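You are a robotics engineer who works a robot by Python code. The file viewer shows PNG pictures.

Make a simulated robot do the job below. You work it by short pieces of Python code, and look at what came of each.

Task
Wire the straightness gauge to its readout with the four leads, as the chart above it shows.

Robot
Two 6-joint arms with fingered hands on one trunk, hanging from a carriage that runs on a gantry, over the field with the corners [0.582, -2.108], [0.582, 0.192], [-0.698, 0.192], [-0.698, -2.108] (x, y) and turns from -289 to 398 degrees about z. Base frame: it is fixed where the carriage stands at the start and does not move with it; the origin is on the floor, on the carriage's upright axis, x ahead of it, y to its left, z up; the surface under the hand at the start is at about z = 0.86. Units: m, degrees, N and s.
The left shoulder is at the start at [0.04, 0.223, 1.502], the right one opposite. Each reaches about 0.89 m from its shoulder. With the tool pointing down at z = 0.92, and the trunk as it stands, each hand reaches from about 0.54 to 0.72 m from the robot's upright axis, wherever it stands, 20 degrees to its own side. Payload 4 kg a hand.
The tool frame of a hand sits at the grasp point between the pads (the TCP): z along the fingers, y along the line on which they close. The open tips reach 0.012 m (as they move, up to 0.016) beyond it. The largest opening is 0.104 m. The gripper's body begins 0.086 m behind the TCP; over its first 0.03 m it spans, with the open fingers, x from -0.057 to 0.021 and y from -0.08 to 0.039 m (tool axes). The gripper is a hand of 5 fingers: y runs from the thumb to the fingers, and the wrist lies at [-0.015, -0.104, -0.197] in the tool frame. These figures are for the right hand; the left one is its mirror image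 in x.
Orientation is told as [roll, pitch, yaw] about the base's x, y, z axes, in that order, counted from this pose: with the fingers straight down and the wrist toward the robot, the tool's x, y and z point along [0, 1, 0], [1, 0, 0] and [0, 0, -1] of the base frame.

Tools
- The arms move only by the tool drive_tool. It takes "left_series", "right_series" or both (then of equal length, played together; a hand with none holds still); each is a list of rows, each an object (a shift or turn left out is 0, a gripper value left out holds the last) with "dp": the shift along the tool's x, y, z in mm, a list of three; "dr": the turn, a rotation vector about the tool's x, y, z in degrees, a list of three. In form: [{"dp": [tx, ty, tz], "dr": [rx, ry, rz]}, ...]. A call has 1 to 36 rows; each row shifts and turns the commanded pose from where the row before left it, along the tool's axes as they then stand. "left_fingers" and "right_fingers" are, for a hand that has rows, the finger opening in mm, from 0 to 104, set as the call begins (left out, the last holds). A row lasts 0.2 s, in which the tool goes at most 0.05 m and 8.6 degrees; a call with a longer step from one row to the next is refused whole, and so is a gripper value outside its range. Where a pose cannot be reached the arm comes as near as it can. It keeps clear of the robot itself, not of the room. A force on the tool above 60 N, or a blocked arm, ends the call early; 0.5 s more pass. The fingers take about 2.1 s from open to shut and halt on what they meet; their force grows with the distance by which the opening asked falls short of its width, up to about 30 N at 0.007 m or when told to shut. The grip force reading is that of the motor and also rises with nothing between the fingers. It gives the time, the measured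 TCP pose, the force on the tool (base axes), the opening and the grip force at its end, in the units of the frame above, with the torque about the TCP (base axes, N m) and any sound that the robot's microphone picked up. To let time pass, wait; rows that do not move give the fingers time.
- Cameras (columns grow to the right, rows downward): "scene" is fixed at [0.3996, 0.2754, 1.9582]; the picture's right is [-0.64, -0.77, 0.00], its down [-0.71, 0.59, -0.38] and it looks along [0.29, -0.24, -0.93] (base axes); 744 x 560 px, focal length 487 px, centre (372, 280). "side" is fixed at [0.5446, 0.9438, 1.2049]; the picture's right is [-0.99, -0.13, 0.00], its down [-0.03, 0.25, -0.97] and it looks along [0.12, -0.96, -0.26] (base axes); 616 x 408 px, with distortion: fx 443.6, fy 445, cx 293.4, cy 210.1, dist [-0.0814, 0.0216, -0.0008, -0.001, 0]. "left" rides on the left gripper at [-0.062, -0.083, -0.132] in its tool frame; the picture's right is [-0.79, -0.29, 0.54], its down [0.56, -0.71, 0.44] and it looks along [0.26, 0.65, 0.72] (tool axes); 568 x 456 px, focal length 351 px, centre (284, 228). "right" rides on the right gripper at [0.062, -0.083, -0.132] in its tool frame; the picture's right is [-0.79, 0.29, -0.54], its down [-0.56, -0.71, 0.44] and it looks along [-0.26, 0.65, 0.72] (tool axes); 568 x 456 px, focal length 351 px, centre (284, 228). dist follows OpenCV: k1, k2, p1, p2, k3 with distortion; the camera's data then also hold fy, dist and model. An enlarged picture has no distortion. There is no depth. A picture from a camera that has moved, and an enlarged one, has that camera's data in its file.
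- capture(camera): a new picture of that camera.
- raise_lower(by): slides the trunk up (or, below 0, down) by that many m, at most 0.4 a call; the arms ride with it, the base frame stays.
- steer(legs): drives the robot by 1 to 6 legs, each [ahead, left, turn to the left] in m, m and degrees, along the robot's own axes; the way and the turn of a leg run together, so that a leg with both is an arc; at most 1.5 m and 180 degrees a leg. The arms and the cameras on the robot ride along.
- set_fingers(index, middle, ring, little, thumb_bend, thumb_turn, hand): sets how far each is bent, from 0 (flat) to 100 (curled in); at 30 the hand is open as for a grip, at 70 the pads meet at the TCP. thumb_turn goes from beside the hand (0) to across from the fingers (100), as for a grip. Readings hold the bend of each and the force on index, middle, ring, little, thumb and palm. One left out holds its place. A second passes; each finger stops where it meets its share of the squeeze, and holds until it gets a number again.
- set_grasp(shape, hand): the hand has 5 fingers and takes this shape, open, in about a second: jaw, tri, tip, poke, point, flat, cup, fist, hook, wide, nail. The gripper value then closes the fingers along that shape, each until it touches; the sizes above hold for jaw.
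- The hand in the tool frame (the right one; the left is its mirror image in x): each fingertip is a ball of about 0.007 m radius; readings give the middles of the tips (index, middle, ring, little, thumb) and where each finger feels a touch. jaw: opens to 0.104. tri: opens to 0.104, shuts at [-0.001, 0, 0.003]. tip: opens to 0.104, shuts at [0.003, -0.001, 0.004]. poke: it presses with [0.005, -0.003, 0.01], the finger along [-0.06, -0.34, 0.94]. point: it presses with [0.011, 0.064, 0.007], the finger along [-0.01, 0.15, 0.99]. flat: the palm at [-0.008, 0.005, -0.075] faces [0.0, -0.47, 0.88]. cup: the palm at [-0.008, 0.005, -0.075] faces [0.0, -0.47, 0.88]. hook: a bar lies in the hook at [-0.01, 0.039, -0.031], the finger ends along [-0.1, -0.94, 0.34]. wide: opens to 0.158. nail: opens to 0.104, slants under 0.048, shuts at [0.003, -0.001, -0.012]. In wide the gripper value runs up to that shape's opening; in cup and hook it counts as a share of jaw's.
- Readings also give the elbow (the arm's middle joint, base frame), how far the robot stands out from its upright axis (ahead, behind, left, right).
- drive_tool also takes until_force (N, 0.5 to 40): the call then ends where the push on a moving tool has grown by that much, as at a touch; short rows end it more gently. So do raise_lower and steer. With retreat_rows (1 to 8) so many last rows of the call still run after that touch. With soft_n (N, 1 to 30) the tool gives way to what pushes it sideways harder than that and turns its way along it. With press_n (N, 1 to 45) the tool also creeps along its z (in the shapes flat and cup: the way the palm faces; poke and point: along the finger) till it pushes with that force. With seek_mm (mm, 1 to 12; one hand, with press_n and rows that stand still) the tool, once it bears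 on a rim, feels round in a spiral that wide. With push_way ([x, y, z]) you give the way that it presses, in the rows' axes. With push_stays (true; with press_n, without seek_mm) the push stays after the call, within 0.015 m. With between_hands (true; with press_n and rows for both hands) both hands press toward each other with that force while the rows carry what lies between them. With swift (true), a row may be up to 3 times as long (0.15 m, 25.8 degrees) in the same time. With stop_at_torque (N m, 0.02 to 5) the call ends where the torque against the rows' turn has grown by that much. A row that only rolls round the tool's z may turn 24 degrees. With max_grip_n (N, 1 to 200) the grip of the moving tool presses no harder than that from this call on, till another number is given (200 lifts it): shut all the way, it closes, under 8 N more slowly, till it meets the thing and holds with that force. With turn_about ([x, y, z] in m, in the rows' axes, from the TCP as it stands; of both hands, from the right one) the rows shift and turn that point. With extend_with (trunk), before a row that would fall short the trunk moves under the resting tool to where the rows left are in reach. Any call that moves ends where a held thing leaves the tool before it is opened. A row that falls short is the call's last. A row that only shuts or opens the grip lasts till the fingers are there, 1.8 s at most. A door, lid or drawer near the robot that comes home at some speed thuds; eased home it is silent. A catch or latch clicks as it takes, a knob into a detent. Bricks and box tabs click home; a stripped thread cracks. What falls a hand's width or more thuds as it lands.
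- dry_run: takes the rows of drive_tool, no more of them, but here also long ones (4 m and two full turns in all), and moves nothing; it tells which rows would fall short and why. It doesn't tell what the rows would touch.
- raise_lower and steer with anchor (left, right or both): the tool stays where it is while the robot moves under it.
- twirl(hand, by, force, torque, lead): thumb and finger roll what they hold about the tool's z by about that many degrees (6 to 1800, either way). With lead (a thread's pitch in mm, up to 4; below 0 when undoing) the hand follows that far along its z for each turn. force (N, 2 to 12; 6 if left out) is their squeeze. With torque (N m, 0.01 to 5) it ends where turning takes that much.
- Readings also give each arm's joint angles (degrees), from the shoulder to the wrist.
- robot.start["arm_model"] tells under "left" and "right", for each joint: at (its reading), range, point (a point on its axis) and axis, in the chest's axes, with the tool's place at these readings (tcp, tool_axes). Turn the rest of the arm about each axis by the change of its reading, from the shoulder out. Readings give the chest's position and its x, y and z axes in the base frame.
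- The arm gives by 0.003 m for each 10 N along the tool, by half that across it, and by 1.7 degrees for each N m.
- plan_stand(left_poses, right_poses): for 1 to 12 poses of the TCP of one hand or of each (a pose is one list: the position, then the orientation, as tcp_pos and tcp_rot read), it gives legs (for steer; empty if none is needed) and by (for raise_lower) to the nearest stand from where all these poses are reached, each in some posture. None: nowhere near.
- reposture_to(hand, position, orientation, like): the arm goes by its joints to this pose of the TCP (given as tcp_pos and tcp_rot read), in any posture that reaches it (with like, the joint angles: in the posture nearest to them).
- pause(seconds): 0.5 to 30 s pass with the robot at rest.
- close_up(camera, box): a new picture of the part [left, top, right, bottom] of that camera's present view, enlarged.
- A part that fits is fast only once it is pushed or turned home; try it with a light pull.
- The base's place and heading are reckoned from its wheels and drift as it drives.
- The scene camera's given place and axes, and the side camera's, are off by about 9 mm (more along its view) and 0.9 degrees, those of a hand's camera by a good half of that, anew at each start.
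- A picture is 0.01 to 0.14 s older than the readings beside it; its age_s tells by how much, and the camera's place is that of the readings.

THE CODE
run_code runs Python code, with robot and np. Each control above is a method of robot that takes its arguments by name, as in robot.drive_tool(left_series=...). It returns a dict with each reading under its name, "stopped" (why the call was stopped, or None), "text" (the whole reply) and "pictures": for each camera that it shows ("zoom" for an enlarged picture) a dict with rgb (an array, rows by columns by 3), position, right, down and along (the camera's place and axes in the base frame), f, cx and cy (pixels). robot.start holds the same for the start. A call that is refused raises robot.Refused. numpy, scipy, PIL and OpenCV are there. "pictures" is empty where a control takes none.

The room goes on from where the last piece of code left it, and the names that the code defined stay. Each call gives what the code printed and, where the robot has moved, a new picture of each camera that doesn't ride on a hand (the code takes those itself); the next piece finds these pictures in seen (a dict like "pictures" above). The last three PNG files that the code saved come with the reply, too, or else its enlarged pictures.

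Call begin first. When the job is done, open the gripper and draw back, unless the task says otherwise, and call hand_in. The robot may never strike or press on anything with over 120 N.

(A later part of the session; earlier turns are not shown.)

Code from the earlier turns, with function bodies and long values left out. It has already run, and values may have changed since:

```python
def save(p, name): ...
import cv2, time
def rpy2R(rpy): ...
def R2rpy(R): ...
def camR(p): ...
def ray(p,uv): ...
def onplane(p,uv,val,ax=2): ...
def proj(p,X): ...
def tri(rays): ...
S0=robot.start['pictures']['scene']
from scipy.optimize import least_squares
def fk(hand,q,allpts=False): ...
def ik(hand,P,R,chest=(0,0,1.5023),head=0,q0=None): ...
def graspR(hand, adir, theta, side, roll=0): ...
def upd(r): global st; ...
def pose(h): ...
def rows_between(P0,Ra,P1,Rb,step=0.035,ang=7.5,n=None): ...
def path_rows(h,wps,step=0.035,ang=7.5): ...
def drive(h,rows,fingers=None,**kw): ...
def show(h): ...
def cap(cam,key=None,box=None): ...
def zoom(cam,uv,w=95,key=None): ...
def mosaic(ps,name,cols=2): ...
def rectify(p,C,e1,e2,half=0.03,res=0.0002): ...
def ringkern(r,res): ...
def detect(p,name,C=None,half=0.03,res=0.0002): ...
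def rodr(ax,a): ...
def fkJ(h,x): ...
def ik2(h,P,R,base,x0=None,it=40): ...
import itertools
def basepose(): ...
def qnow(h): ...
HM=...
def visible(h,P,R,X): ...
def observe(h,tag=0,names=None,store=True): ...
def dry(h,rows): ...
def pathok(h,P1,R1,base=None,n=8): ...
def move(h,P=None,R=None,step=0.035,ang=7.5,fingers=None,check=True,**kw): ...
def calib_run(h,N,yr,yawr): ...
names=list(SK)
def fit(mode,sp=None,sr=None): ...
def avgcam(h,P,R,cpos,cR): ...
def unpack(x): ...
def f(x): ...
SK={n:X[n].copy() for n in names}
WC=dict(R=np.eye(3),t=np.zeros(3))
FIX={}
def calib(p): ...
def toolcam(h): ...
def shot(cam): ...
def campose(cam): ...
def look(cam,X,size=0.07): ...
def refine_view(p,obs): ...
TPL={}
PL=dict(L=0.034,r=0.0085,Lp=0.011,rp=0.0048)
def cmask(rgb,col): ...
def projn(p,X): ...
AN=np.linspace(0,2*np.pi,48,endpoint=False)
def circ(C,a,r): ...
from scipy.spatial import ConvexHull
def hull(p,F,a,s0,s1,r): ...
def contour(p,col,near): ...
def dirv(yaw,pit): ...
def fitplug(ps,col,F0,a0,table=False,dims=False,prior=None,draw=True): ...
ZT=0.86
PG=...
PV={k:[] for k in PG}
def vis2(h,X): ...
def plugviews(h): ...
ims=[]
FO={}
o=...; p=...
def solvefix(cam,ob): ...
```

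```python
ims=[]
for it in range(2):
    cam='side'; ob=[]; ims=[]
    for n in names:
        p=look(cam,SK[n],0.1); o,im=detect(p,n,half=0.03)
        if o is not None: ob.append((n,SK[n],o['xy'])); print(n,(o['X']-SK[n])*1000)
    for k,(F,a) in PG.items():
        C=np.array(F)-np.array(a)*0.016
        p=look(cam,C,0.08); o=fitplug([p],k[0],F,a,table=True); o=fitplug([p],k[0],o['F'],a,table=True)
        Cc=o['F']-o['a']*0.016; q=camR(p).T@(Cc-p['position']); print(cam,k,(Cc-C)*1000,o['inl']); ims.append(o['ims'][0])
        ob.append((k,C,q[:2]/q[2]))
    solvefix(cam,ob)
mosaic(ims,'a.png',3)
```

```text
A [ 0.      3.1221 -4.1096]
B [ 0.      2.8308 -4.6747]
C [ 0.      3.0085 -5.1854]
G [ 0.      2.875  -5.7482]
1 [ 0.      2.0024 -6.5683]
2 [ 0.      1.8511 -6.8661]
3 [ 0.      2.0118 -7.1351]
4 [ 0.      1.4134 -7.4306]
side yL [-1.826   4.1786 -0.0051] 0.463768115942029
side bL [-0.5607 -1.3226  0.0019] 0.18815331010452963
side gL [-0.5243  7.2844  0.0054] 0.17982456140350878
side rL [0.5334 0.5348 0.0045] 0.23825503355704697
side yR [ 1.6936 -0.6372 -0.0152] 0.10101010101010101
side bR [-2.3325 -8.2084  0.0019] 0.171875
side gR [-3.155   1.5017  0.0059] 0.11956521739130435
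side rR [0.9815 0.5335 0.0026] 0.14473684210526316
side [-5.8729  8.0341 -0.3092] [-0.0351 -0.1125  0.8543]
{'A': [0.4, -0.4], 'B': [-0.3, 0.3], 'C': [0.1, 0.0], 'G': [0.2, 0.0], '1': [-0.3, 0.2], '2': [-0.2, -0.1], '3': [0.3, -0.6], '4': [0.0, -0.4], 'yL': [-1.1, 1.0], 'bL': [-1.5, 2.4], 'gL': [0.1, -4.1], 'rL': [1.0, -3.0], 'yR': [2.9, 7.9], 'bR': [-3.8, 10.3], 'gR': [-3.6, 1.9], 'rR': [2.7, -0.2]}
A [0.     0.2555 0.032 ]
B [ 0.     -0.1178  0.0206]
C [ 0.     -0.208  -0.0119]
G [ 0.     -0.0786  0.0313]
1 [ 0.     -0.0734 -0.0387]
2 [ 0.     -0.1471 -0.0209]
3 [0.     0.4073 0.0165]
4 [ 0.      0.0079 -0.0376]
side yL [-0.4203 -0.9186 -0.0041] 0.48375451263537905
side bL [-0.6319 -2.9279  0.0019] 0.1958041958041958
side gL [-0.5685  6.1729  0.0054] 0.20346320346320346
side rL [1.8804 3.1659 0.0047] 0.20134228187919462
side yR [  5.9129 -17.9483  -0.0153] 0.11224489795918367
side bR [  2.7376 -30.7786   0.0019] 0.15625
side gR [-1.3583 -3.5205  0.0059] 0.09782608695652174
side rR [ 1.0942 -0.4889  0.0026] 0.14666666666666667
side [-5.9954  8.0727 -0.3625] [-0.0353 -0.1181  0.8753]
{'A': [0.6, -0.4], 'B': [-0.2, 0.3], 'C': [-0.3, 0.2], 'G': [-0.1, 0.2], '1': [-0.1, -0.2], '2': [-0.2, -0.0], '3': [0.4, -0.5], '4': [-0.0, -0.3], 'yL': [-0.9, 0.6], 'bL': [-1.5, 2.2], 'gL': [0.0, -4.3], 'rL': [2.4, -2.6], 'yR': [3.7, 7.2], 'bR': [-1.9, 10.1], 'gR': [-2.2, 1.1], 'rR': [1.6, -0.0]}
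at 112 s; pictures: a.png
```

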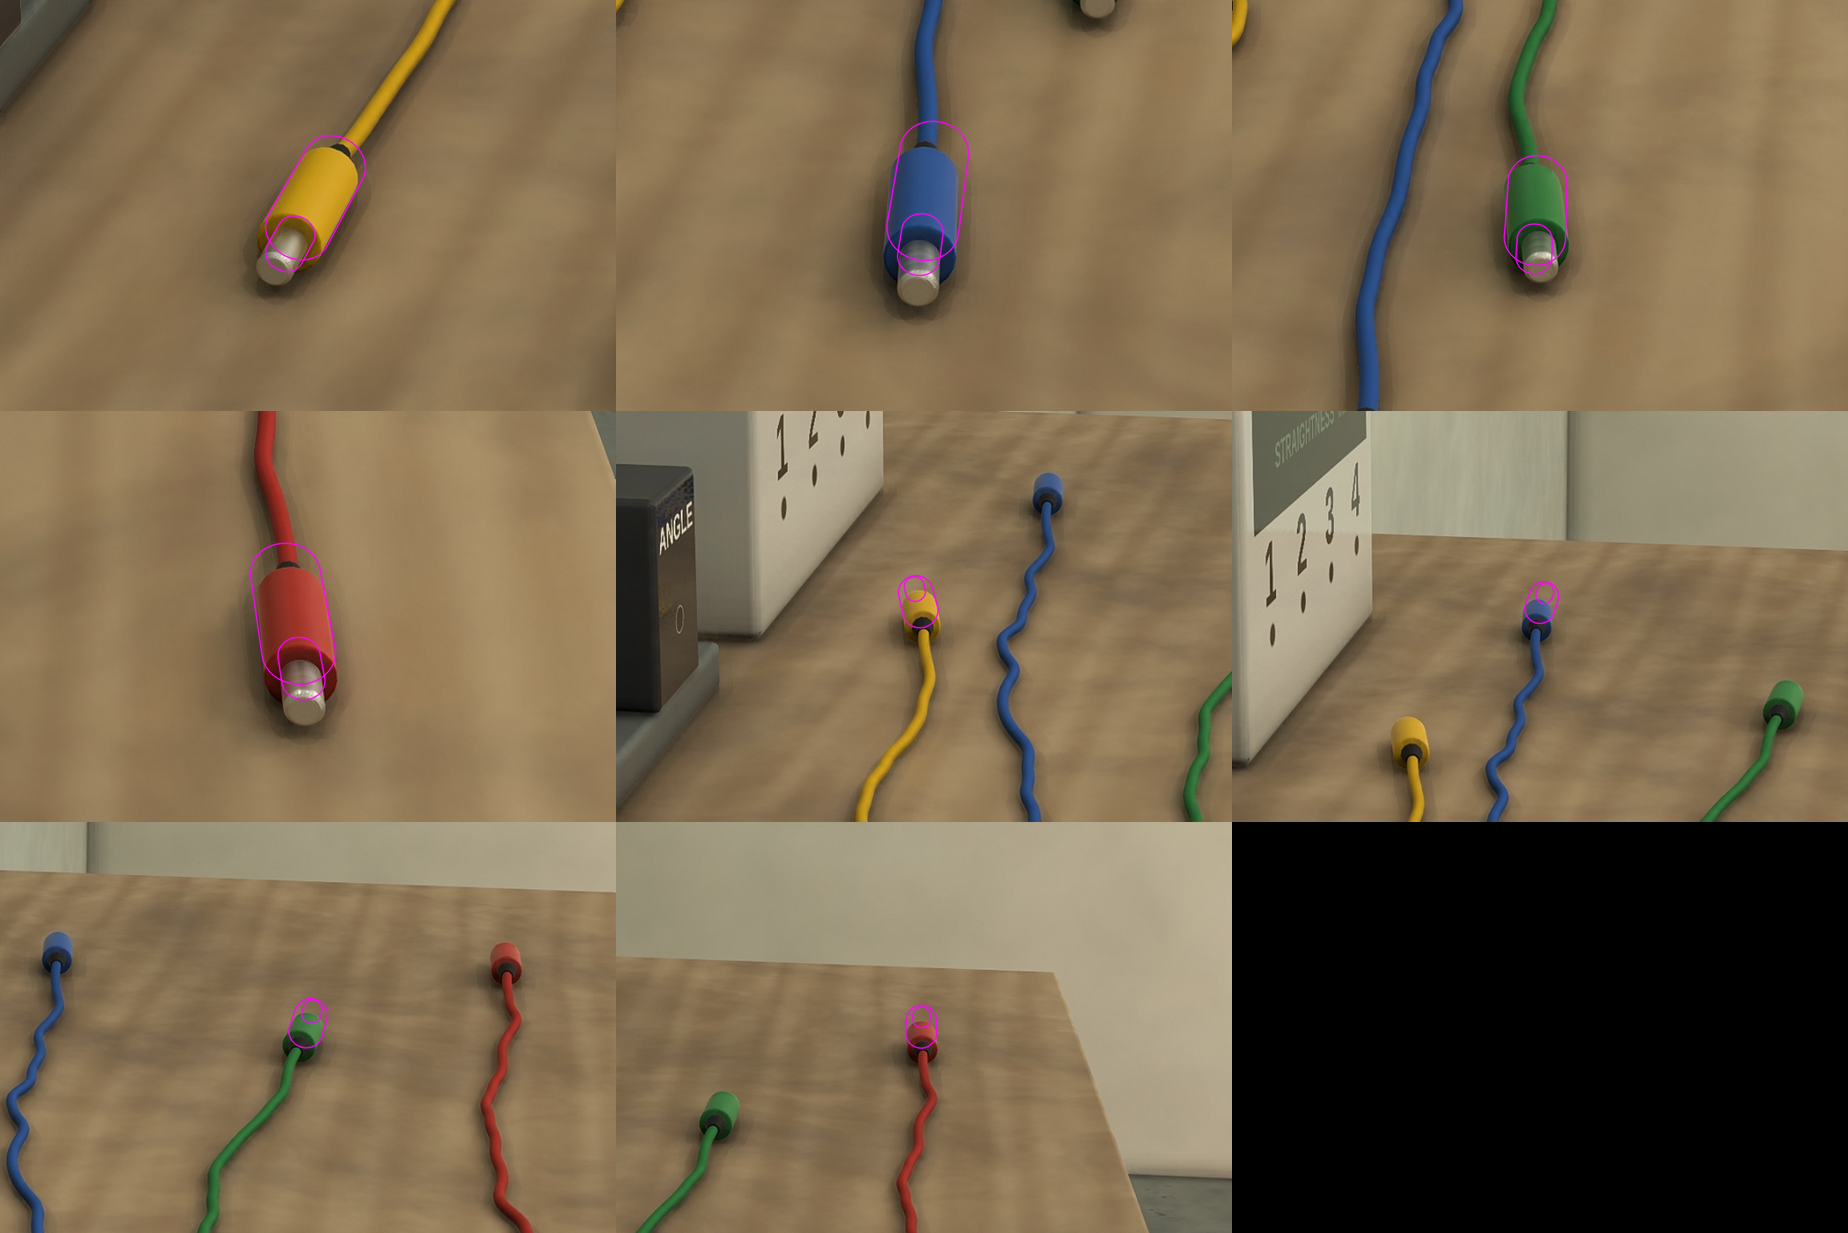

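```python
def gn(f,x,it=10,h=0.02,lam=1e-3):
    x=np.array(x,float); r=f(x)
    for k in range(it):
        J=np.array([(f(x+h*e)-r)/h for e in np.eye(len(x))]).T
        for tr in range(6):
            d=-np.linalg.solve(J.T@J+lam*np.eye(len(x)),J.T@r); r2=f(x+d)
            if r2@r2<=r@r: lam=max(lam/5,1e-6); break
            lam=lam*10+1e-2
        else: break
        x=x+d; r=r2
        if np.abs(d).max()<0.005: break
    return x
def fitplug(ps,col,F0,a0,table=False,prior=None,draw=True,scs=(4,2.5,1.5,1,0.7,0.5,0.35,0.25,0.2)):
    F0=np.array(F0,float);a0=np.array(a0,float)/np.linalg.norm(a0);L,r=PL['L'],PL['r']
    cs=[contour(p,col,F0-a0*L/2) for p in ps]
    ps=[p for p,c in zip(ps,cs) if c is not None]; cs=[c for c in cs if c is not None]
    if not ps: return None
    if table: F0=np.mean([onplane(p,c[1],ZT+r) for p,c in zip(ps,cs)],0)+a0*L/2
    e1=np.cross([0.01,0.02,1.],a0);e1/=np.linalg.norm(e1);e2=np.cross(a0,e1)
    def un(x):
        a=a0+e1*x[3]*0.03+e2*x[4]*0.03;a/=np.linalg.norm(a)
        return F0-a0*L/2+x[:3]*1e-3+a*L/2,a
    def dist(x):
        F,a=un(x);out=[]
        for p,c in zip(ps,cs):
            _,eq=hull(p,F,a,-L,0,r); out.append(((c[0]@eq[:,:2].T+eq[:,2]).max(1)+0.5)*np.linalg.norm(F0-p['position'])/p['f']*1000)
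        return np.concatenate(out)
    def pri(x):
        F,a=un(x);o=list(x*0.01)
        if table: o+=[(F[2]-ZT-r)*1000*10,a[2]*300]
        if prior is not None: o+=list(prior(F,a))
        return np.array(o)
    x=np.zeros(5)
    for sc in scs:
        d=dist(x); w=np.where(d>0,1/(1+(d/(3*sc))**2),1/(1+(d/sc)**2)**2)**0.5
        x=gn(lambda x:np.r_[dist(x)*w,pri(x)],x,it=4)
    F,a=un(x); d=dist(x); ims=[]
    if draw:
        for p,c in zip(ps,cs):
            im=np.ascontiguousarray(p['rgb']).copy()
            for s0,s1,rr in((-L,0,r),(0,PL['Lp'],PL['rp'])):
                cv2.polylines(im,[np.round((hull(p,F,a,s0,s1,rr)[0]-0.5)*16).astype(np.int32)],True,(255,0,255),1,cv2.LINE_AA,4)
            for u,v in c[0][::2]: cv2.circle(im,(int(u),int(v)),1,(0,255,255),-1)
            ims.append(im)
    return dict(F=F,a=a,inl=float((np.abs(d)<0.3).mean()),ims=ims)
for k in PG:
    rs=[];Fs=[];As=[];inl=[]
    for p in PV[k]:
        o=fitplug([p],k[0],*PG[k],table=True); C=o['F']-o['a']*0.016; d=C-p['position']; rs.append((p['position'],d/np.linalg.norm(d))); Fs.append(o['F']);As.append(o['a']);inl.append(round(o['inl'],2))
    p=look('scene',PG[k][0]-PG[k][1]*0.016,0.12); o=fitplug([p],k[0],*PG[k],table=True)
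    print(k,np.array(Fs)[:,:2].round(4).tolist(),inl, tri(rs)[0] if len(rs)>1 else '','scene',o['F'],o['a'],np.mean(As,0),o['inl'])
    PG[k]=(np.mean(Fs,0),np.mean(As,0))
ims=[]
for k,(F,a) in PG.items():
    C=np.array(F)-np.array(a)*0.016
    p=look('side',C,0.08); o=fitplug([p],k[0],F,a,table=True)
    print('side',k,(o['F']-F)*1000,o['inl']); ims.append(o['ims'][0])
mosaic(ims,'a.png',3)
```

```text
yL [[0.7256, 0.417], [0.7259, 0.4155], [0.7255, 0.4169], [0.7255, 0.4164]] [0.99, 0.93, 0.88, 0.87] [0.7239 0.4003 0.8702] scene [0.726  0.4171 0.868 ] [ 0.0038  1.     -0.0001] [ 0.0071  1.     -0.0002] 0.7713004484304933
bL [[0.6257, 0.4542], [0.6262, 0.4527], [0.6257, 0.4541]] [0.5, 0.74, 0.64] [0.6266 0.4373 0.8712] scene [0.6257 0.4538 0.868 ] [-0.145   0.9894  0.    ] [-0.1363  0.9907  0.0001] 0.5804878048780487
gL [[0.6001, 0.3264], [0.5987, 0.3253]] [0.64, 0.86] [0.6013 0.3101 0.8691] scene [0.5991 0.3258 0.868 ] [-0.1489  0.9889  0.    ] [-0.1427  0.9898  0.0001] 0.9207920792079208
rL [[0.4908, 0.4451], [0.4909, 0.4446]] [0.87, 0.85] [0.4907 0.428  0.8711] scene [0.4913 0.4445 0.868 ] [0.0026 1.     0.    ] [0.0025 1.     0.0001] 0.7896995708154506
yR [[0.7579, -0.2015]] [0.96]  scene [ 0.7579 -0.2016  0.868 ] [ 0.2243 -0.9745  0.    ] [ 0.2331 -0.9725 -0.0007] 0.7016574585635359
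bR [[0.7291, -0.4398], [0.7305, -0.4392], [0.7303, -0.4401]] [0.53, 0.82, 0.52] [ 0.7286 -0.4238  0.8676] scene [ 0.7307 -0.4425  0.868 ] [ 0.1122 -0.9937  0.    ] [ 0.1047 -0.9945  0.0001] 0.46296296296296297
gR [[0.5896, -0.2938]] [0.74]  scene [ 0.5896 -0.2928  0.868 ] [-0.0738 -0.9973  0.    ] [-0.0751 -0.9972  0.0001] 0.7461139896373057
rR [[0.4908, -0.4555]] [0.87]  scene [ 0.4907 -0.4561  0.868 ] [-0.003 -1.     0.   ] [-0.0028 -1.      0.0001] 0.585635359116022
side yL [-0.5069 -0.5434 -0.0015] 0.4782608695652174
side bL [ 0.2749 -2.5783  0.0005] 0.19230769230769232
side gL [-0.3696  5.9236  0.0044] 0.20614035087719298
side rL [1.4132 3.4657 0.0031] 0.23154362416107382
side yR [  8.3015 -16.4209  -0.0037] 0.1326530612244898
side bR [  5.9655 -30.8261   0.0006] 0.1746031746031746
side gR [ 2.5127 -4.3754  0.0041] 0.15384615384615385
side rR [2.6511 2.5702 0.0013] 0.14285714285714285
at 112 s; pictures: a.png
```

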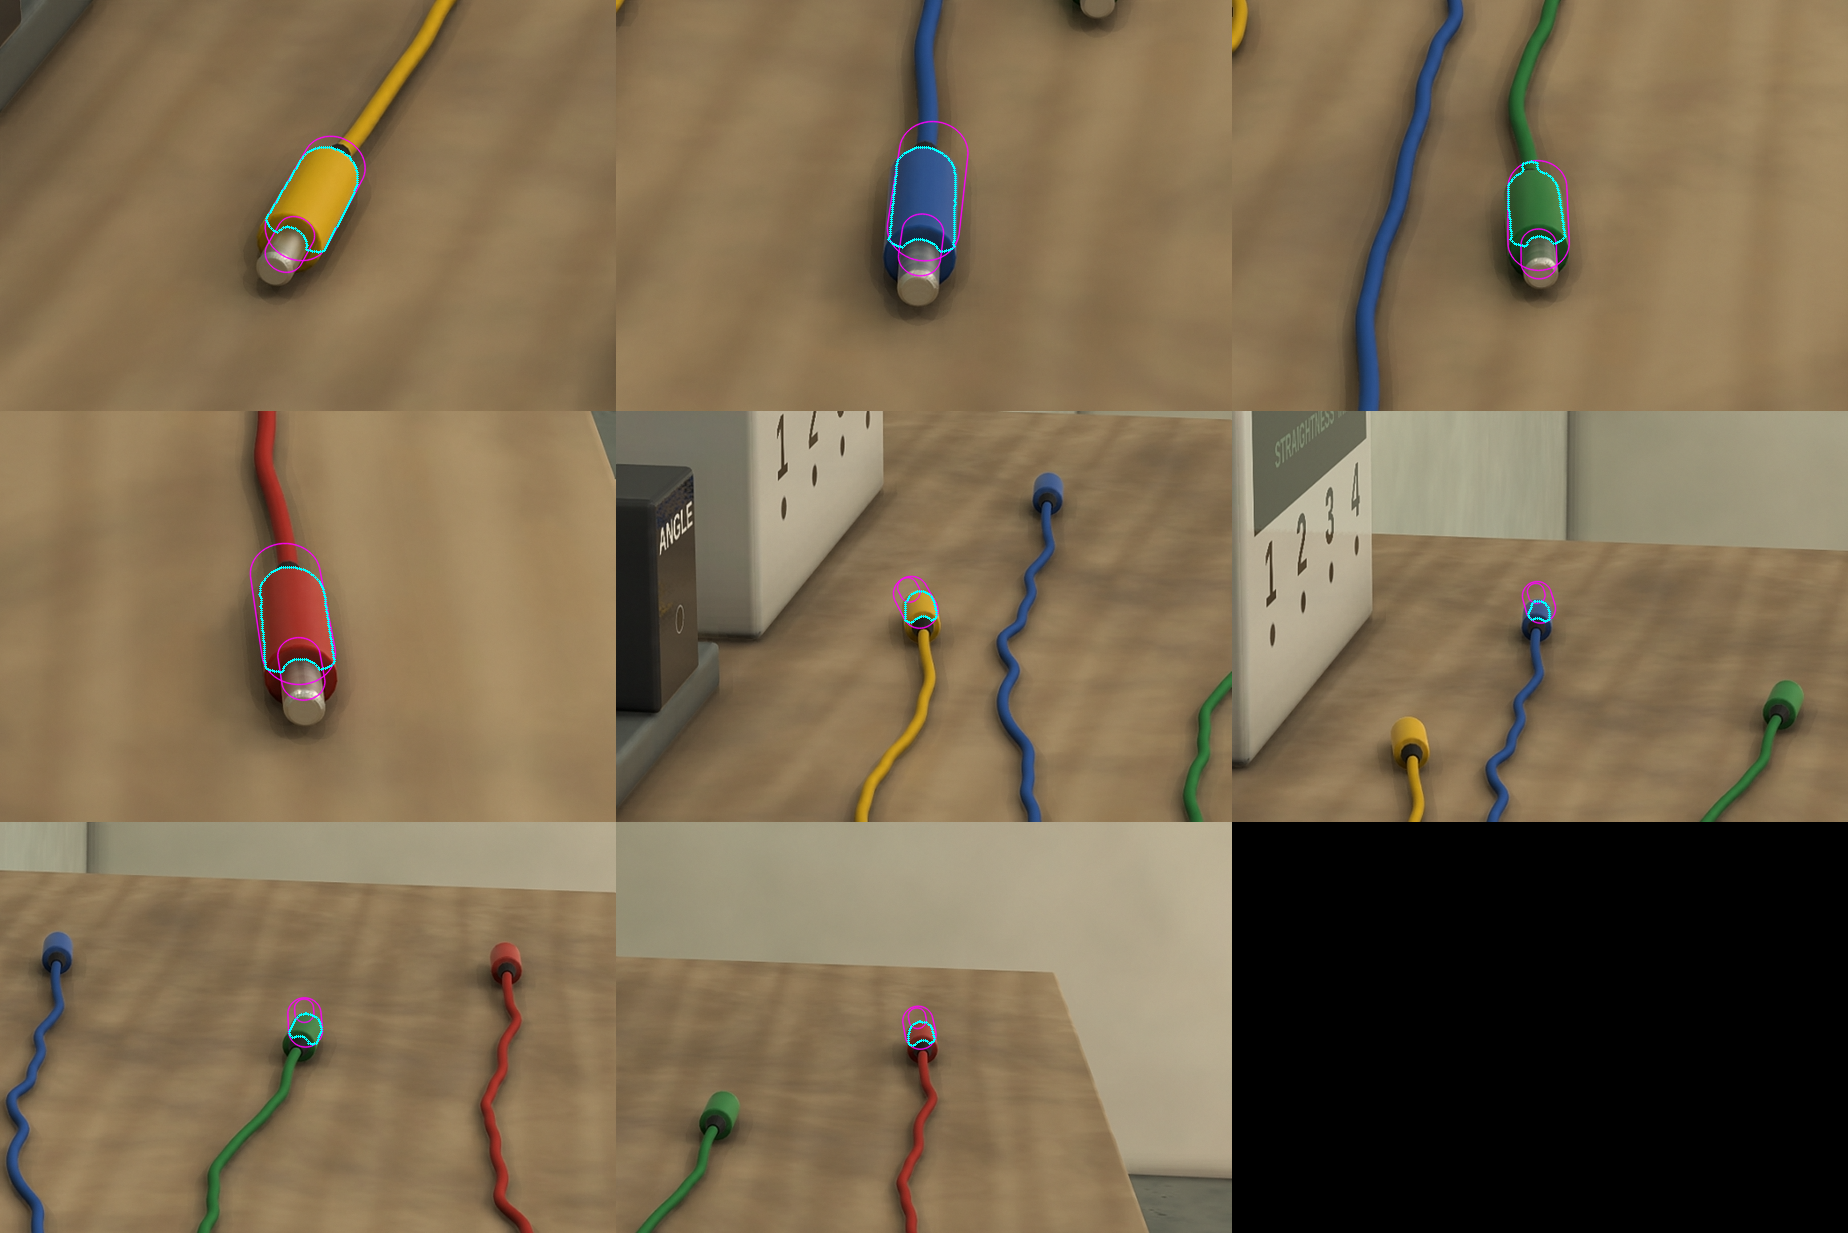

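```python
def cmask(rgb,col):
    im=cv2.GaussianBlur(np.ascontiguousarray(rgb),(3,3),0).astype(float);R,G,B=im[...,0],im[...,1],im[...,2]
    if col=='y': m=((R-B)>0.66*R)&(G>0.55*R)&(G<0.92*R)&(R>70)
    if col=='b': m=((B-R)>0.22*B)&(B-R>14)&(B>G)
    if col=='g': m=((G-R)>0.2*G)&((G-B)>0.2*G)&(G-R>10)
    if col=='r': m=((R-G)>0.42*R)&(R>45)&(G-B<0.2*R)
    return m.astype(np.uint8)
def contour(p,col,near):
    m=cmask(p['rgb'],col); d=np.linalg.norm(np.array(near)-p['position']); k=max(3,int(p['f']*0.0068/d))|1
    el=lambda k:cv2.getStructuringElement(cv2.MORPH_ELLIPSE,(k|1,k|1))
    core=cv2.morphologyEx(cv2.morphologyEx(m,cv2.MORPH_CLOSE,np.ones((5,5),np.uint8)),cv2.MORPH_OPEN,el(k))
    n,lab,stt,cen=cv2.connectedComponentsWithStats(core)
    if n<2: return None
    uv=projn(p,near); dd=np.linalg.norm(cen[1:]-uv,axis=1); i=1+np.argmin(dd)
    sel=(lab==i)
    for j in range(1,n):
        if np.linalg.norm(cen[j]-cen[i])<p['f']*0.024/d: sel|=(lab==j)
    near_=cv2.distanceTransform((~sel).astype(np.uint8),cv2.DIST_L2,3)<p['f']*0.009/d
    n2,lab2=cv2.connectedComponents(m); keep=np.isin(lab2,[l for l in np.unique(lab2[sel]) if l>0])
    cs,_=cv2.findContours(keep.astype(np.uint8),cv2.RETR_EXTERNAL,cv2.CHAIN_APPROX_NONE); c=np.vstack([x[:,0] for x in cs])
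    c=c[near_[c[:,1],c[:,0]]].astype(float)+0.5
    Hh,Ww=m.shape; c=c[(c[:,0]>2)&(c[:,0]<Ww-2)&(c[:,1]>2)&(c[:,1]<Hh-2)]
    return c[::max(1,len(c)//250)],np.argwhere(sel).mean(0)[::-1]+0.5
def fitplug(ps,col,F0,a0,table=False,prior=None,draw=True,scs=(4,2.5,1.5,1,0.7,0.5,0.35,0.25,0.2),recenter=None):
    F0=np.array(F0,float);a0=np.array(a0,float)/np.linalg.norm(a0);L,r=PL['L'],PL['r']
    cs=[contour(p,col,F0-a0*L/2) for p in ps]
    ps=[p for p,c in zip(ps,cs) if c is not None]; cs=[c for c in cs if c is not None]
    if not ps: return None
    if table and recenter is not False: F0=np.mean([onplane(p,c[1],ZT+r) for p,c in zip(ps,cs)],0)+a0*L/2
    e1=np.cross([0.01,0.02,1.],a0);e1/=np.linalg.norm(e1);e2=np.cross(a0,e1)
    def un(x):
        a=a0+e1*x[3]*0.03+e2*x[4]*0.03;a/=np.linalg.norm(a)
        return F0-a0*L/2+x[:3]*1e-3+a*L/2,a
    def dist(x,s0=-L,s1=0,rr=r):
        F,a=un(x);out=[]
        for p,c in zip(ps,cs):
            _,eq=hull(p,F,a,s0,s1,rr); out.append(((c[0]@eq[:,:2].T+eq[:,2]).max(1)+0.5)*np.linalg.norm(F0-p['position'])/p['f']*1000)
        return np.concatenate(out)
    def pri(x):
        F,a=un(x);o=list(x*0.01)
        if table: o+=[(F[2]-ZT-r)*1000*10,a[2]*300]
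        if prior is not None: o+=list(prior(F,a))
        return np.array(o)
    x=np.zeros(5)
    for sc in scs:
        d=dist(x); w=np.where(d>0,1/(1+(d/(2*sc))**2)**2,1/(1+(d/sc)**2)**2)**0.5
        F,a=un(x); front=np.concatenate([np.full(len(c[0]),(p['position']-F)@a>0) for p,c in zip(ps,cs)]); back=np.concatenate([np.full(len(c[0]),(p['position']-F)@a<-L) for p,c in zip(ps,cs)])
        ex=(front&(dist(x,0,PL['Lp'],PL['rp'])<0.7))|(back&(dist(x,-L-0.02,-L,0.0055)<0.7))
        w[ex]*=0.05
        x=gn(lambda x:np.r_[dist(x)*w,pri(x)],x,it=4)
    F,a=un(x); d=dist(x); ims=[]
    if draw:
        for p,c in zip(ps,cs):
            im=np.ascontiguousarray(p['rgb']).copy()
            for s0,s1,rr in((-L,0,r),(0,PL['Lp'],PL['rp'])):
                cv2.polylines(im,[np.round((hull(p,F,a,s0,s1,rr)[0]-0.5)*16).astype(np.int32)],True,(255,0,255),1,cv2.LINE_AA,4)
            for u,v in c[0][::3]: im[int(v),int(u)]=(0,255,255)
            ims.append(im)
    return dict(F=F,a=a,inl=float((np.abs(d[~ex])<0.3).mean()),ims=ims)
for k in PG:
    rs=[];Fs=[];As=[];inl=[]
    for p in PV[k]:
        o=fitplug([p],k[0],*PG[k],table=True); C=o['F']-o['a']*0.016; d=C-p['position']; rs.append((p['position'],d/np.linalg.norm(d))); Fs.append(o['F']);As.append(o['a']);inl.append(round(o['inl'],2))
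    p=look('scene',PG[k][0]-PG[k][1]*0.016,0.12); o=fitplug([p],k[0],*PG[k],table=True)
    print(k,np.array(Fs)[:,:2].round(4).tolist(),inl, tri(rs)[0] if len(rs)>1 else '','scene',o['F'],o['a'],np.mean(As,0),o['inl'])
    PG[k]=(np.mean(Fs,0),np.mean(As,0))
ob=[o for o in ob if o[0] in SK]; ims=[]
for k,(F,a) in PG.items():
    C=np.array(F)-np.array(a)*0.016
    p=look('side',C,0.08); o=fitplug([p],k[0],F,a,table=True)
    print('side',k,(o['F']-F)*1000,o['inl']); ims.append(o['ims'][0])
    q=camR(p).T@(o['F']-o['a']*0.016-p['position']); ob.append((k,C,q[:2]/q[2]))
solvefix('side',ob)
mosaic(ims,'a.png',3)
```

```text
yL [[0.7256, 0.4171], [0.7258, 0.4155], [0.7255, 0.4169], [0.7254, 0.4164]] [1.0, 1.0, 0.99, 0.98] [0.7239 0.4003 0.8701] scene [0.7259 0.417  0.868 ] [ 0.0043  1.     -0.    ] [0.0062 1.     0.    ] 0.8826530612244898
bL [[0.6258, 0.4541], [0.6261, 0.4528], [0.6257, 0.4542]] [0.98, 0.98, 1.0] [0.6264 0.4373 0.8713] scene [0.626  0.4539 0.868 ] [-0.1314  0.9913  0.    ] [-0.1274  0.9918  0.0001] 0.994535519125683
gL [[0.5999, 0.3264], [0.5987, 0.3253]] [0.98, 1.0] [0.6013 0.3101 0.8689] scene [0.5991 0.3259 0.868 ] [-0.1457  0.9893  0.    ] [-0.1454  0.9894  0.0002] 0.8078817733990148
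rL [[0.4908, 0.445], [0.4909, 0.4446]] [1.0, 1.0] [0.4907 0.4281 0.8706] scene [0.4913 0.4444 0.868 ] [0.0023 1.     0.    ] [0.0021 1.     0.0001] 0.9408866995073891
yR [[0.7578, -0.2016]] [0.99]  scene [ 0.7578 -0.2014  0.868 ] [ 0.2222 -0.975   0.    ] [ 0.2264 -0.974  -0.    ] 0.89171974522293
bR [[0.7289, -0.4398], [0.7306, -0.4392], [0.7306, -0.4399]] [1.0, 0.91, 1.0] [ 0.7287 -0.4239  0.8675] scene [ 0.7303 -0.4397  0.868 ] [ 0.1114 -0.9938  0.    ] [ 0.1142 -0.9935  0.0001] 0.9586206896551724
gR [[0.5896, -0.2938]] [0.99]  scene [ 0.5897 -0.2929  0.868 ] [-0.0731 -0.9973  0.    ] [-0.0736 -0.9973  0.0001] 0.9881656804733728
rR [[0.4909, -0.4555]] [0.99]  scene [ 0.4907 -0.4537  0.868 ] [-0.0045 -1.     -0.    ] [-0.002 -1.    -0.   ] 0.9875
side yL [-0.2617  4.7328  0.0006] 0.8636363636363636
side bL [-0.62    7.6454  0.0001] 0.6292517006802721
side gL [-0.4768  9.1843  0.0037] 0.38652482269503546
side rL [ 1.794  13.0951  0.0006] 0.5226586102719033
side yR [-1.1227  7.6875  0.0017] 0.312
side bR [-0.4725 12.683   0.0014] 0.3173076923076923
side gR [ 0.664  23.1512  0.0005] 0.45614035087719296
side rR [ 1.4831 37.2678 -0.0027] 0.3055555555555556
side [2.6741 7.0021 5.9307] [-0.1877  0.2896 -0.5826]
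{'A': [0.2, -0.5], 'B': [-0.3, 0.1], 'C': [-0.3, 0.0], 'G': [0.0, 0.1], '1': [0.0, -0.0], '2': [-0.1, 0.3], '3': [0.4, -0.1], '4': [-0.0, 0.2], 'yL': [0.3, -0.3], 'bL': [0.1, 0.2], 'gL': [-0.1, 1.3], 'rL': [0.2, 0.3], 'yR': [-0.1, -0.6], 'bR': [-0.2, -0.7], 'gR': [0.8, -0.3], 'rR': [-0.9, -0.5]}
at 112 s; pictures: a.png
```

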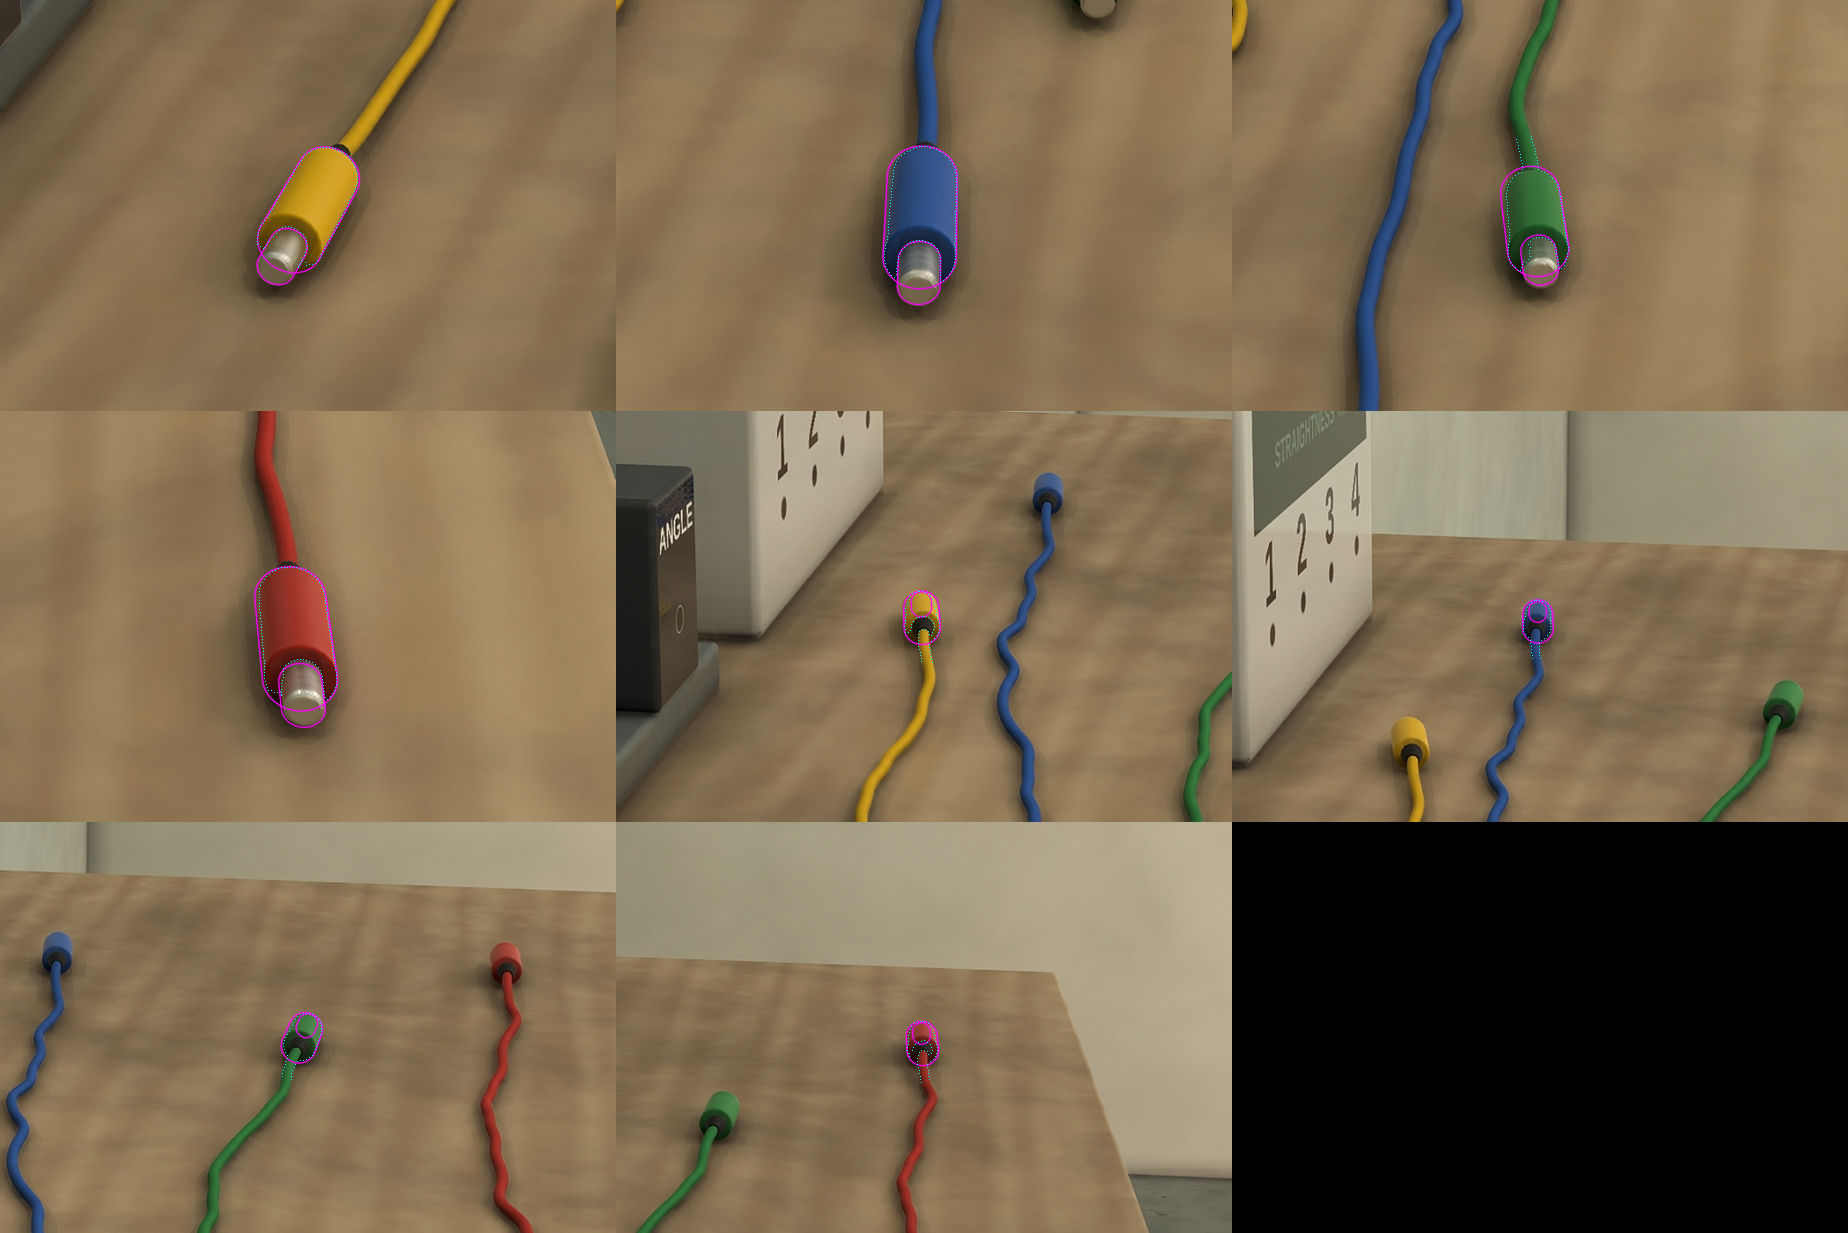

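```python
def detlabel(p,n,search=0.02):
    res=0.0002; T=cv2.GaussianBlur(TPL[n][20:215,(45 if n=='G' else 80):(306 if n=='G' else 271)].astype(np.float32).mean(2),(0,0),1.5)
    Cc=SK[n]+[0,0,0.02+(175-117)*res]
    im,_=rectify(p,Cc,[0,-1,0],[0,0,-1],0.027+search,res); g=cv2.GaussianBlur(im.astype(np.float32).mean(2),(0,0),1.5)
    M=cv2.matchTemplate(g,T,cv2.TM_CCOEFF_NORMED); i,j=np.unravel_index(M.argmax(),M.shape)
    if M[i,j]<0.92 or i in(0,M.shape[0]-1) or j in(0,M.shape[1]-1): return None
    di=0.5*(M[i-1,j]-M[i+1,j])/(M[i-1,j]-2*M[i,j]+M[i+1,j]); dj=0.5*(M[i,j-1]-M[i,j+1])/(M[i,j-1]-2*M[i,j]+M[i,j+1])
    nn=(im.shape[0]-1)/2
    X=Cc+(j+dj+(T.shape[1]-1)/2-nn)*res*np.array([0,-1,0])+(i+di+(T.shape[0]-1)/2-nn)*res*np.array([0,0,-1])
    return Cc,X,float(M[i,j])
LOC=[]; USED=set()
def locview(h,search=0.02,verbose=True,only=None):
    ob=[]
    for n in (only or names):
        c,Rc=campose(h); X=SK[n]+[0,0,0.02]
        if (X-c)[0]/np.linalg.norm(X-c)<0.2 or not vis2(h,X): continue
        p=look(h,X,0.07+2*search)
        d=detlabel(p,n,search)
        if d is not None:
            q=camR(p).T@(d[1]-p['position']); ob.append((n+'l',d[0],q[:2]/q[2],(d[1]-d[0])[1:]*1000))
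        if n not in USED and d is not None:
            o,_=detect(p,n,C=SK[n]+d[1]-d[0],half=0.01)
            if o is not None: ob.append((n,SK[n],o['xy'],(o['X']-SK[n])[1:]*1000))
    if verbose: print('loc',h,{o[0]:o[3].round(1).tolist() for o in ob})
    if ob:
        c=WC['R'].T@(p['position']-WC['t']); Rc=WC['R'].T@camR(p); LOC.append((c,Rc,ob,h))
    return ob
WP=dict(R=np.eye(3),t=np.zeros(3),s=(0.001,0.001))
def solveloc(verbose=True):
    b=WP['R']@np.array(basepose()[:3])+WP['t']; b[2]=0
    def un(x):
        Rz=rodr((0,0,1),x[2]*WP['s'][1]); return Rz@WP['R'],Rz@(WP['t']-b)+b+np.r_[x[:2]*WP['s'][0],0]
    def f(x):
        Rw,tw=un(x);r=[]
        for i,(c,Rc,ob,h) in enumerate(LOC):
            v=x[3+6*i:9+6*i]; c=Rw@c+tw+v[:3]*0.0006; Rc=cv2.Rodrigues(v[3:]*0.0008)[0]@Rw@Rc
            for n,X,xy,_ in ob:
                q=Rc.T@(X-c); r+=list((q[:2]/q[2]-xy)*q[2]/0.00012)
        return np.r_[r,x]
    x=gn(f,np.zeros(3+6*len(LOC)),it=15,h=0.002); WC['R'],WC['t']=un(x); r=f(x)[:-len(x)]
    if verbose: print('base err mm',x[:2]*WP['s'][0]*1000,'deg',np.degrees(x[2]*WP['s'][1]),'res',r.std().round(2),'last view',(x[-6:-3]*0.6).round(2))
    v=x[-6:]; c,Rc,ob,h=LOC[-1]
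    c=WC['R']@c+WC['t']+v[:3]*0.0006; Rc=cv2.Rodrigues(v[3:]*0.0008)[0]@WC['R']@Rc
    t,Rt=toolcam(h); Rw=Rc@Rt.T
    return c-Rw@t,Rw
def wpose(h):
    P,R=pose(h); return WC['R']@P+WC['t'],WC['R']@R
def w2o(P,R): return (None if P is None else WC['R'].T@(np.array(P,float)-WC['t'])),(None if R is None else WC['R'].T@R)
def wmove(h,P=None,R=None,**kw): return move(h,*w2o(P,R),**kw)
Sc=calib(dict(S0,cam='scene'))
print('readout corner',onplane(Sc,(383.5+8.5,173.5),0.8217,0), onplane(Sc,(487.5,108),0.8217,0))
TH=8
def tcp_for(h,F,a,theta=TH,roll=0,back=0.0185,up=0.0):
    R=graspR(h,a,theta,1,roll)
    return np.array(F)-np.array(a)/np.linalg.norm(a)*back-R[:,2]*0.0035+[0,0,up],R
JOB={'yL':'C','bL':'B','gL':'G','rL':'A','yR':'1','bR':'4','gR':'3','rR':'2'}
def score_stand(h,base,poses):
    x=None;mm=99;xs=[]
    for P,R in poses:
        x,mg,pp=ik2(h,P,R,base,x,it=25); mm=min(mm,mg,(x[1]+10)*1.5); xs.append(x)
        if mm<0: break
    return mm,xs
def plan_for(k,roll=0,show_n=1):
    h='right' if k[1]=='L' else 'left'; F,a=PG[k]; s=1 if h=='right' else -1
    pk=tcp_for(h,F,a); ins=tcp_for(h,SK[JOB[k]],[1,0,0],roll=roll*s); am=a+[1,0,0]
    pre=(ins[0]-[0.09,0,0],ins[1])
    poses=[(pk[0]+[0,0,0.1],pk[1]),pk,((pk[0]+pre[0])/2+[0,0,0.06],graspR(h,am,TH,1)),pre,ins]
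    res=[]
    ys=(0.18,0.08) if h=='right' else (-0.3,-0.45,-0.6)
    for cx,cy,hd,cz in itertools.product((0.05,0.12,0.19,0.26),ys,(15,30,45,60) if h=='right' else (0,-15,-30,-45),(1.48,1.56)):
        mm,xs=score_stand(h,(cx,cy,cz,hd),poses); res.append((round(float(mm),1),(cx,cy,cz,hd),[x.round(0).tolist() for x in (xs[min(1,len(xs)-1)],xs[-1])]))
    res.sort(key=lambda a:-a[0])
    for r in res[:show_n]: print(k,roll,r)
    return res
t=time.time()
RES={k:plan_for(k,10 if k[1]=='L' else 0,2) for k in JOB}; print(time.time()-t)
```

```text
readout corner [ 0.8217 -0.1477  1.0485] [ 0.8217 -0.4465  1.036 ]
yL 10 (21.0, (0.05, 0.18, 1.48, 60), [[15.0, 14.0, 53.0, -21.0, -45.0, 74.0], [9.0, 38.0, 55.0, 15.0, -84.0, 137.0]])
yL 10 (19.6, (0.12, 0.18, 1.56, 60), [[14.0, 7.0, 38.0, -40.0, -33.0, 93.0], [3.0, 30.0, 54.0, 9.0, -77.0, 143.0]])
bL 10 (16.8, (0.05, 0.18, 1.48, 60), [[8.0, 5.0, 67.0, -27.0, -49.0, 69.0], [32.0, 26.0, 32.0, -3.0, -81.0, 137.0]])
bL 10 (10.7, (0.12, 0.18, 1.56, 60), [[7.0, -1.0, 50.0, -46.0, -36.0, 89.0], [25.0, 20.0, 32.0, -5.0, -75.0, 144.0]])
gL 10 (18.2, (0.05, 0.08, 1.48, 60), [[1.0, 4.0, 75.0, -27.0, -50.0, 68.0], [2.0, 42.0, 58.0, 20.0, -82.0, 138.0]])
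gL 10 (15.1, (0.12, 0.18, 1.56, 60), [[-14.0, 4.0, 72.0, -39.0, -35.0, 84.0], [-15.0, 40.0, 59.0, 23.0, -67.0, 143.0]])
rL 10 (-3.0, (0.05, 0.18, 1.56, 60), [[-5.0, -12.0, 83.0, -47.0, -57.0, 78.0], [-5.0, -12.0, 83.0, -47.0, -57.0, 78.0]])
rL 10 (-7.6, (0.05, 0.08, 1.56, 60), [[10.0, -15.0, 64.0, -53.0, -58.0, 85.0], [10.0, -15.0, 64.0, -53.0, -58.0, 85.0]])
yR 0 (24.0, (0.12, -0.45, 1.48, -30), [[-6.0, 29.0, 72.0, 7.0, -36.0, 53.0], [25.0, 16.0, 45.0, -22.0, -80.0, 120.0]])
yR 0 (22.9, (0.19, -0.6, 1.48, -15), [[-2.0, 31.0, 69.0, 27.0, -33.0, 24.0], [22.0, 16.0, 50.0, -24.0, -73.0, 109.0]])
bR 0 (23.0, (0.12, -0.6, 1.48, -30), [[-6.0, 20.0, 79.0, -0.0, -40.0, 47.0], [29.0, 12.0, 41.0, -26.0, -81.0, 123.0]])
bR 0 (19.2, (0.19, -0.6, 1.48, -30), [[-17.0, 18.0, 90.0, -6.0, -41.0, 53.0], [14.0, 10.0, 65.0, -26.0, -90.0, 122.0]])
gR 0 (15.7, (0.19, -0.6, 1.48, -15), [[-31.0, 28.0, 99.0, 20.0, -30.0, 22.0], [25.0, 3.0, 49.0, -36.0, -79.0, 115.0]])
gR 0 (14.2, (0.12, -0.45, 1.48, -30), [[-27.0, 17.0, 99.0, -2.0, -36.0, 43.0], [37.0, 5.0, 29.0, -33.0, -80.0, 129.0]])
rR 0 (17.1, (0.12, -0.6, 1.48, -30), [[-39.0, 6.0, 105.0, -19.0, -32.0, 51.0], [21.0, 24.0, 46.0, -15.0, -76.0, 117.0]])
rR 0 (13.8, (0.05, -0.45, 1.48, -45), [[-28.0, 0.0, 99.0, -30.0, -43.0, 65.0], [30.0, 26.0, 29.0, -14.0, -75.0, 126.0]])
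3.0310516357421875
at 112 s; pictures: none, as the robot has not moved
```

```python
move('left',[0.55,0.40,1.03],graspR('left',[0.5,-1,0],8,1)); 
move('right',[0.6,-0.25,1.03],graspR('right',[0,1,0],0,1)); upd(robot.pause(seconds=0.5))
def mark(p,pts,col=(255,0,255)):
    im=np.ascontiguousarray(p['rgb'] if isinstance(p,dict) else p).copy()
    for X in pts:
        u,v=projn(p,X); cv2.drawMarker(im,(int(u),int(v)),col,cv2.MARKER_CROSS,8,1)
    return im
ims=[]
for h in('left','right'):
    c,Rc=campose(h); P,R=wpose(h)
    for cam in('scene','side'):
        p=look(cam,c,0.22); ims.append(mark(p,[c]+[c+R[:,i]*s*0.02 for i in range(3) for s in(1,-1)]))
mosaic(ims,'a.png')
p=look('side',[0.8217,-0.2,0.97],0.28); p2=look('scene',[0.8217,-0.3,0.97],0.36)
pts=[[0.8217,y,z] for y in(-0.158,-0.453) for z in(0.86,1.0,1.02,1.04)]
mosaic([mark(p,pts),mark(p2,pts)],'b.png')
```

```text
at 117 s; pictures: scene, side, a.png, b.png
```

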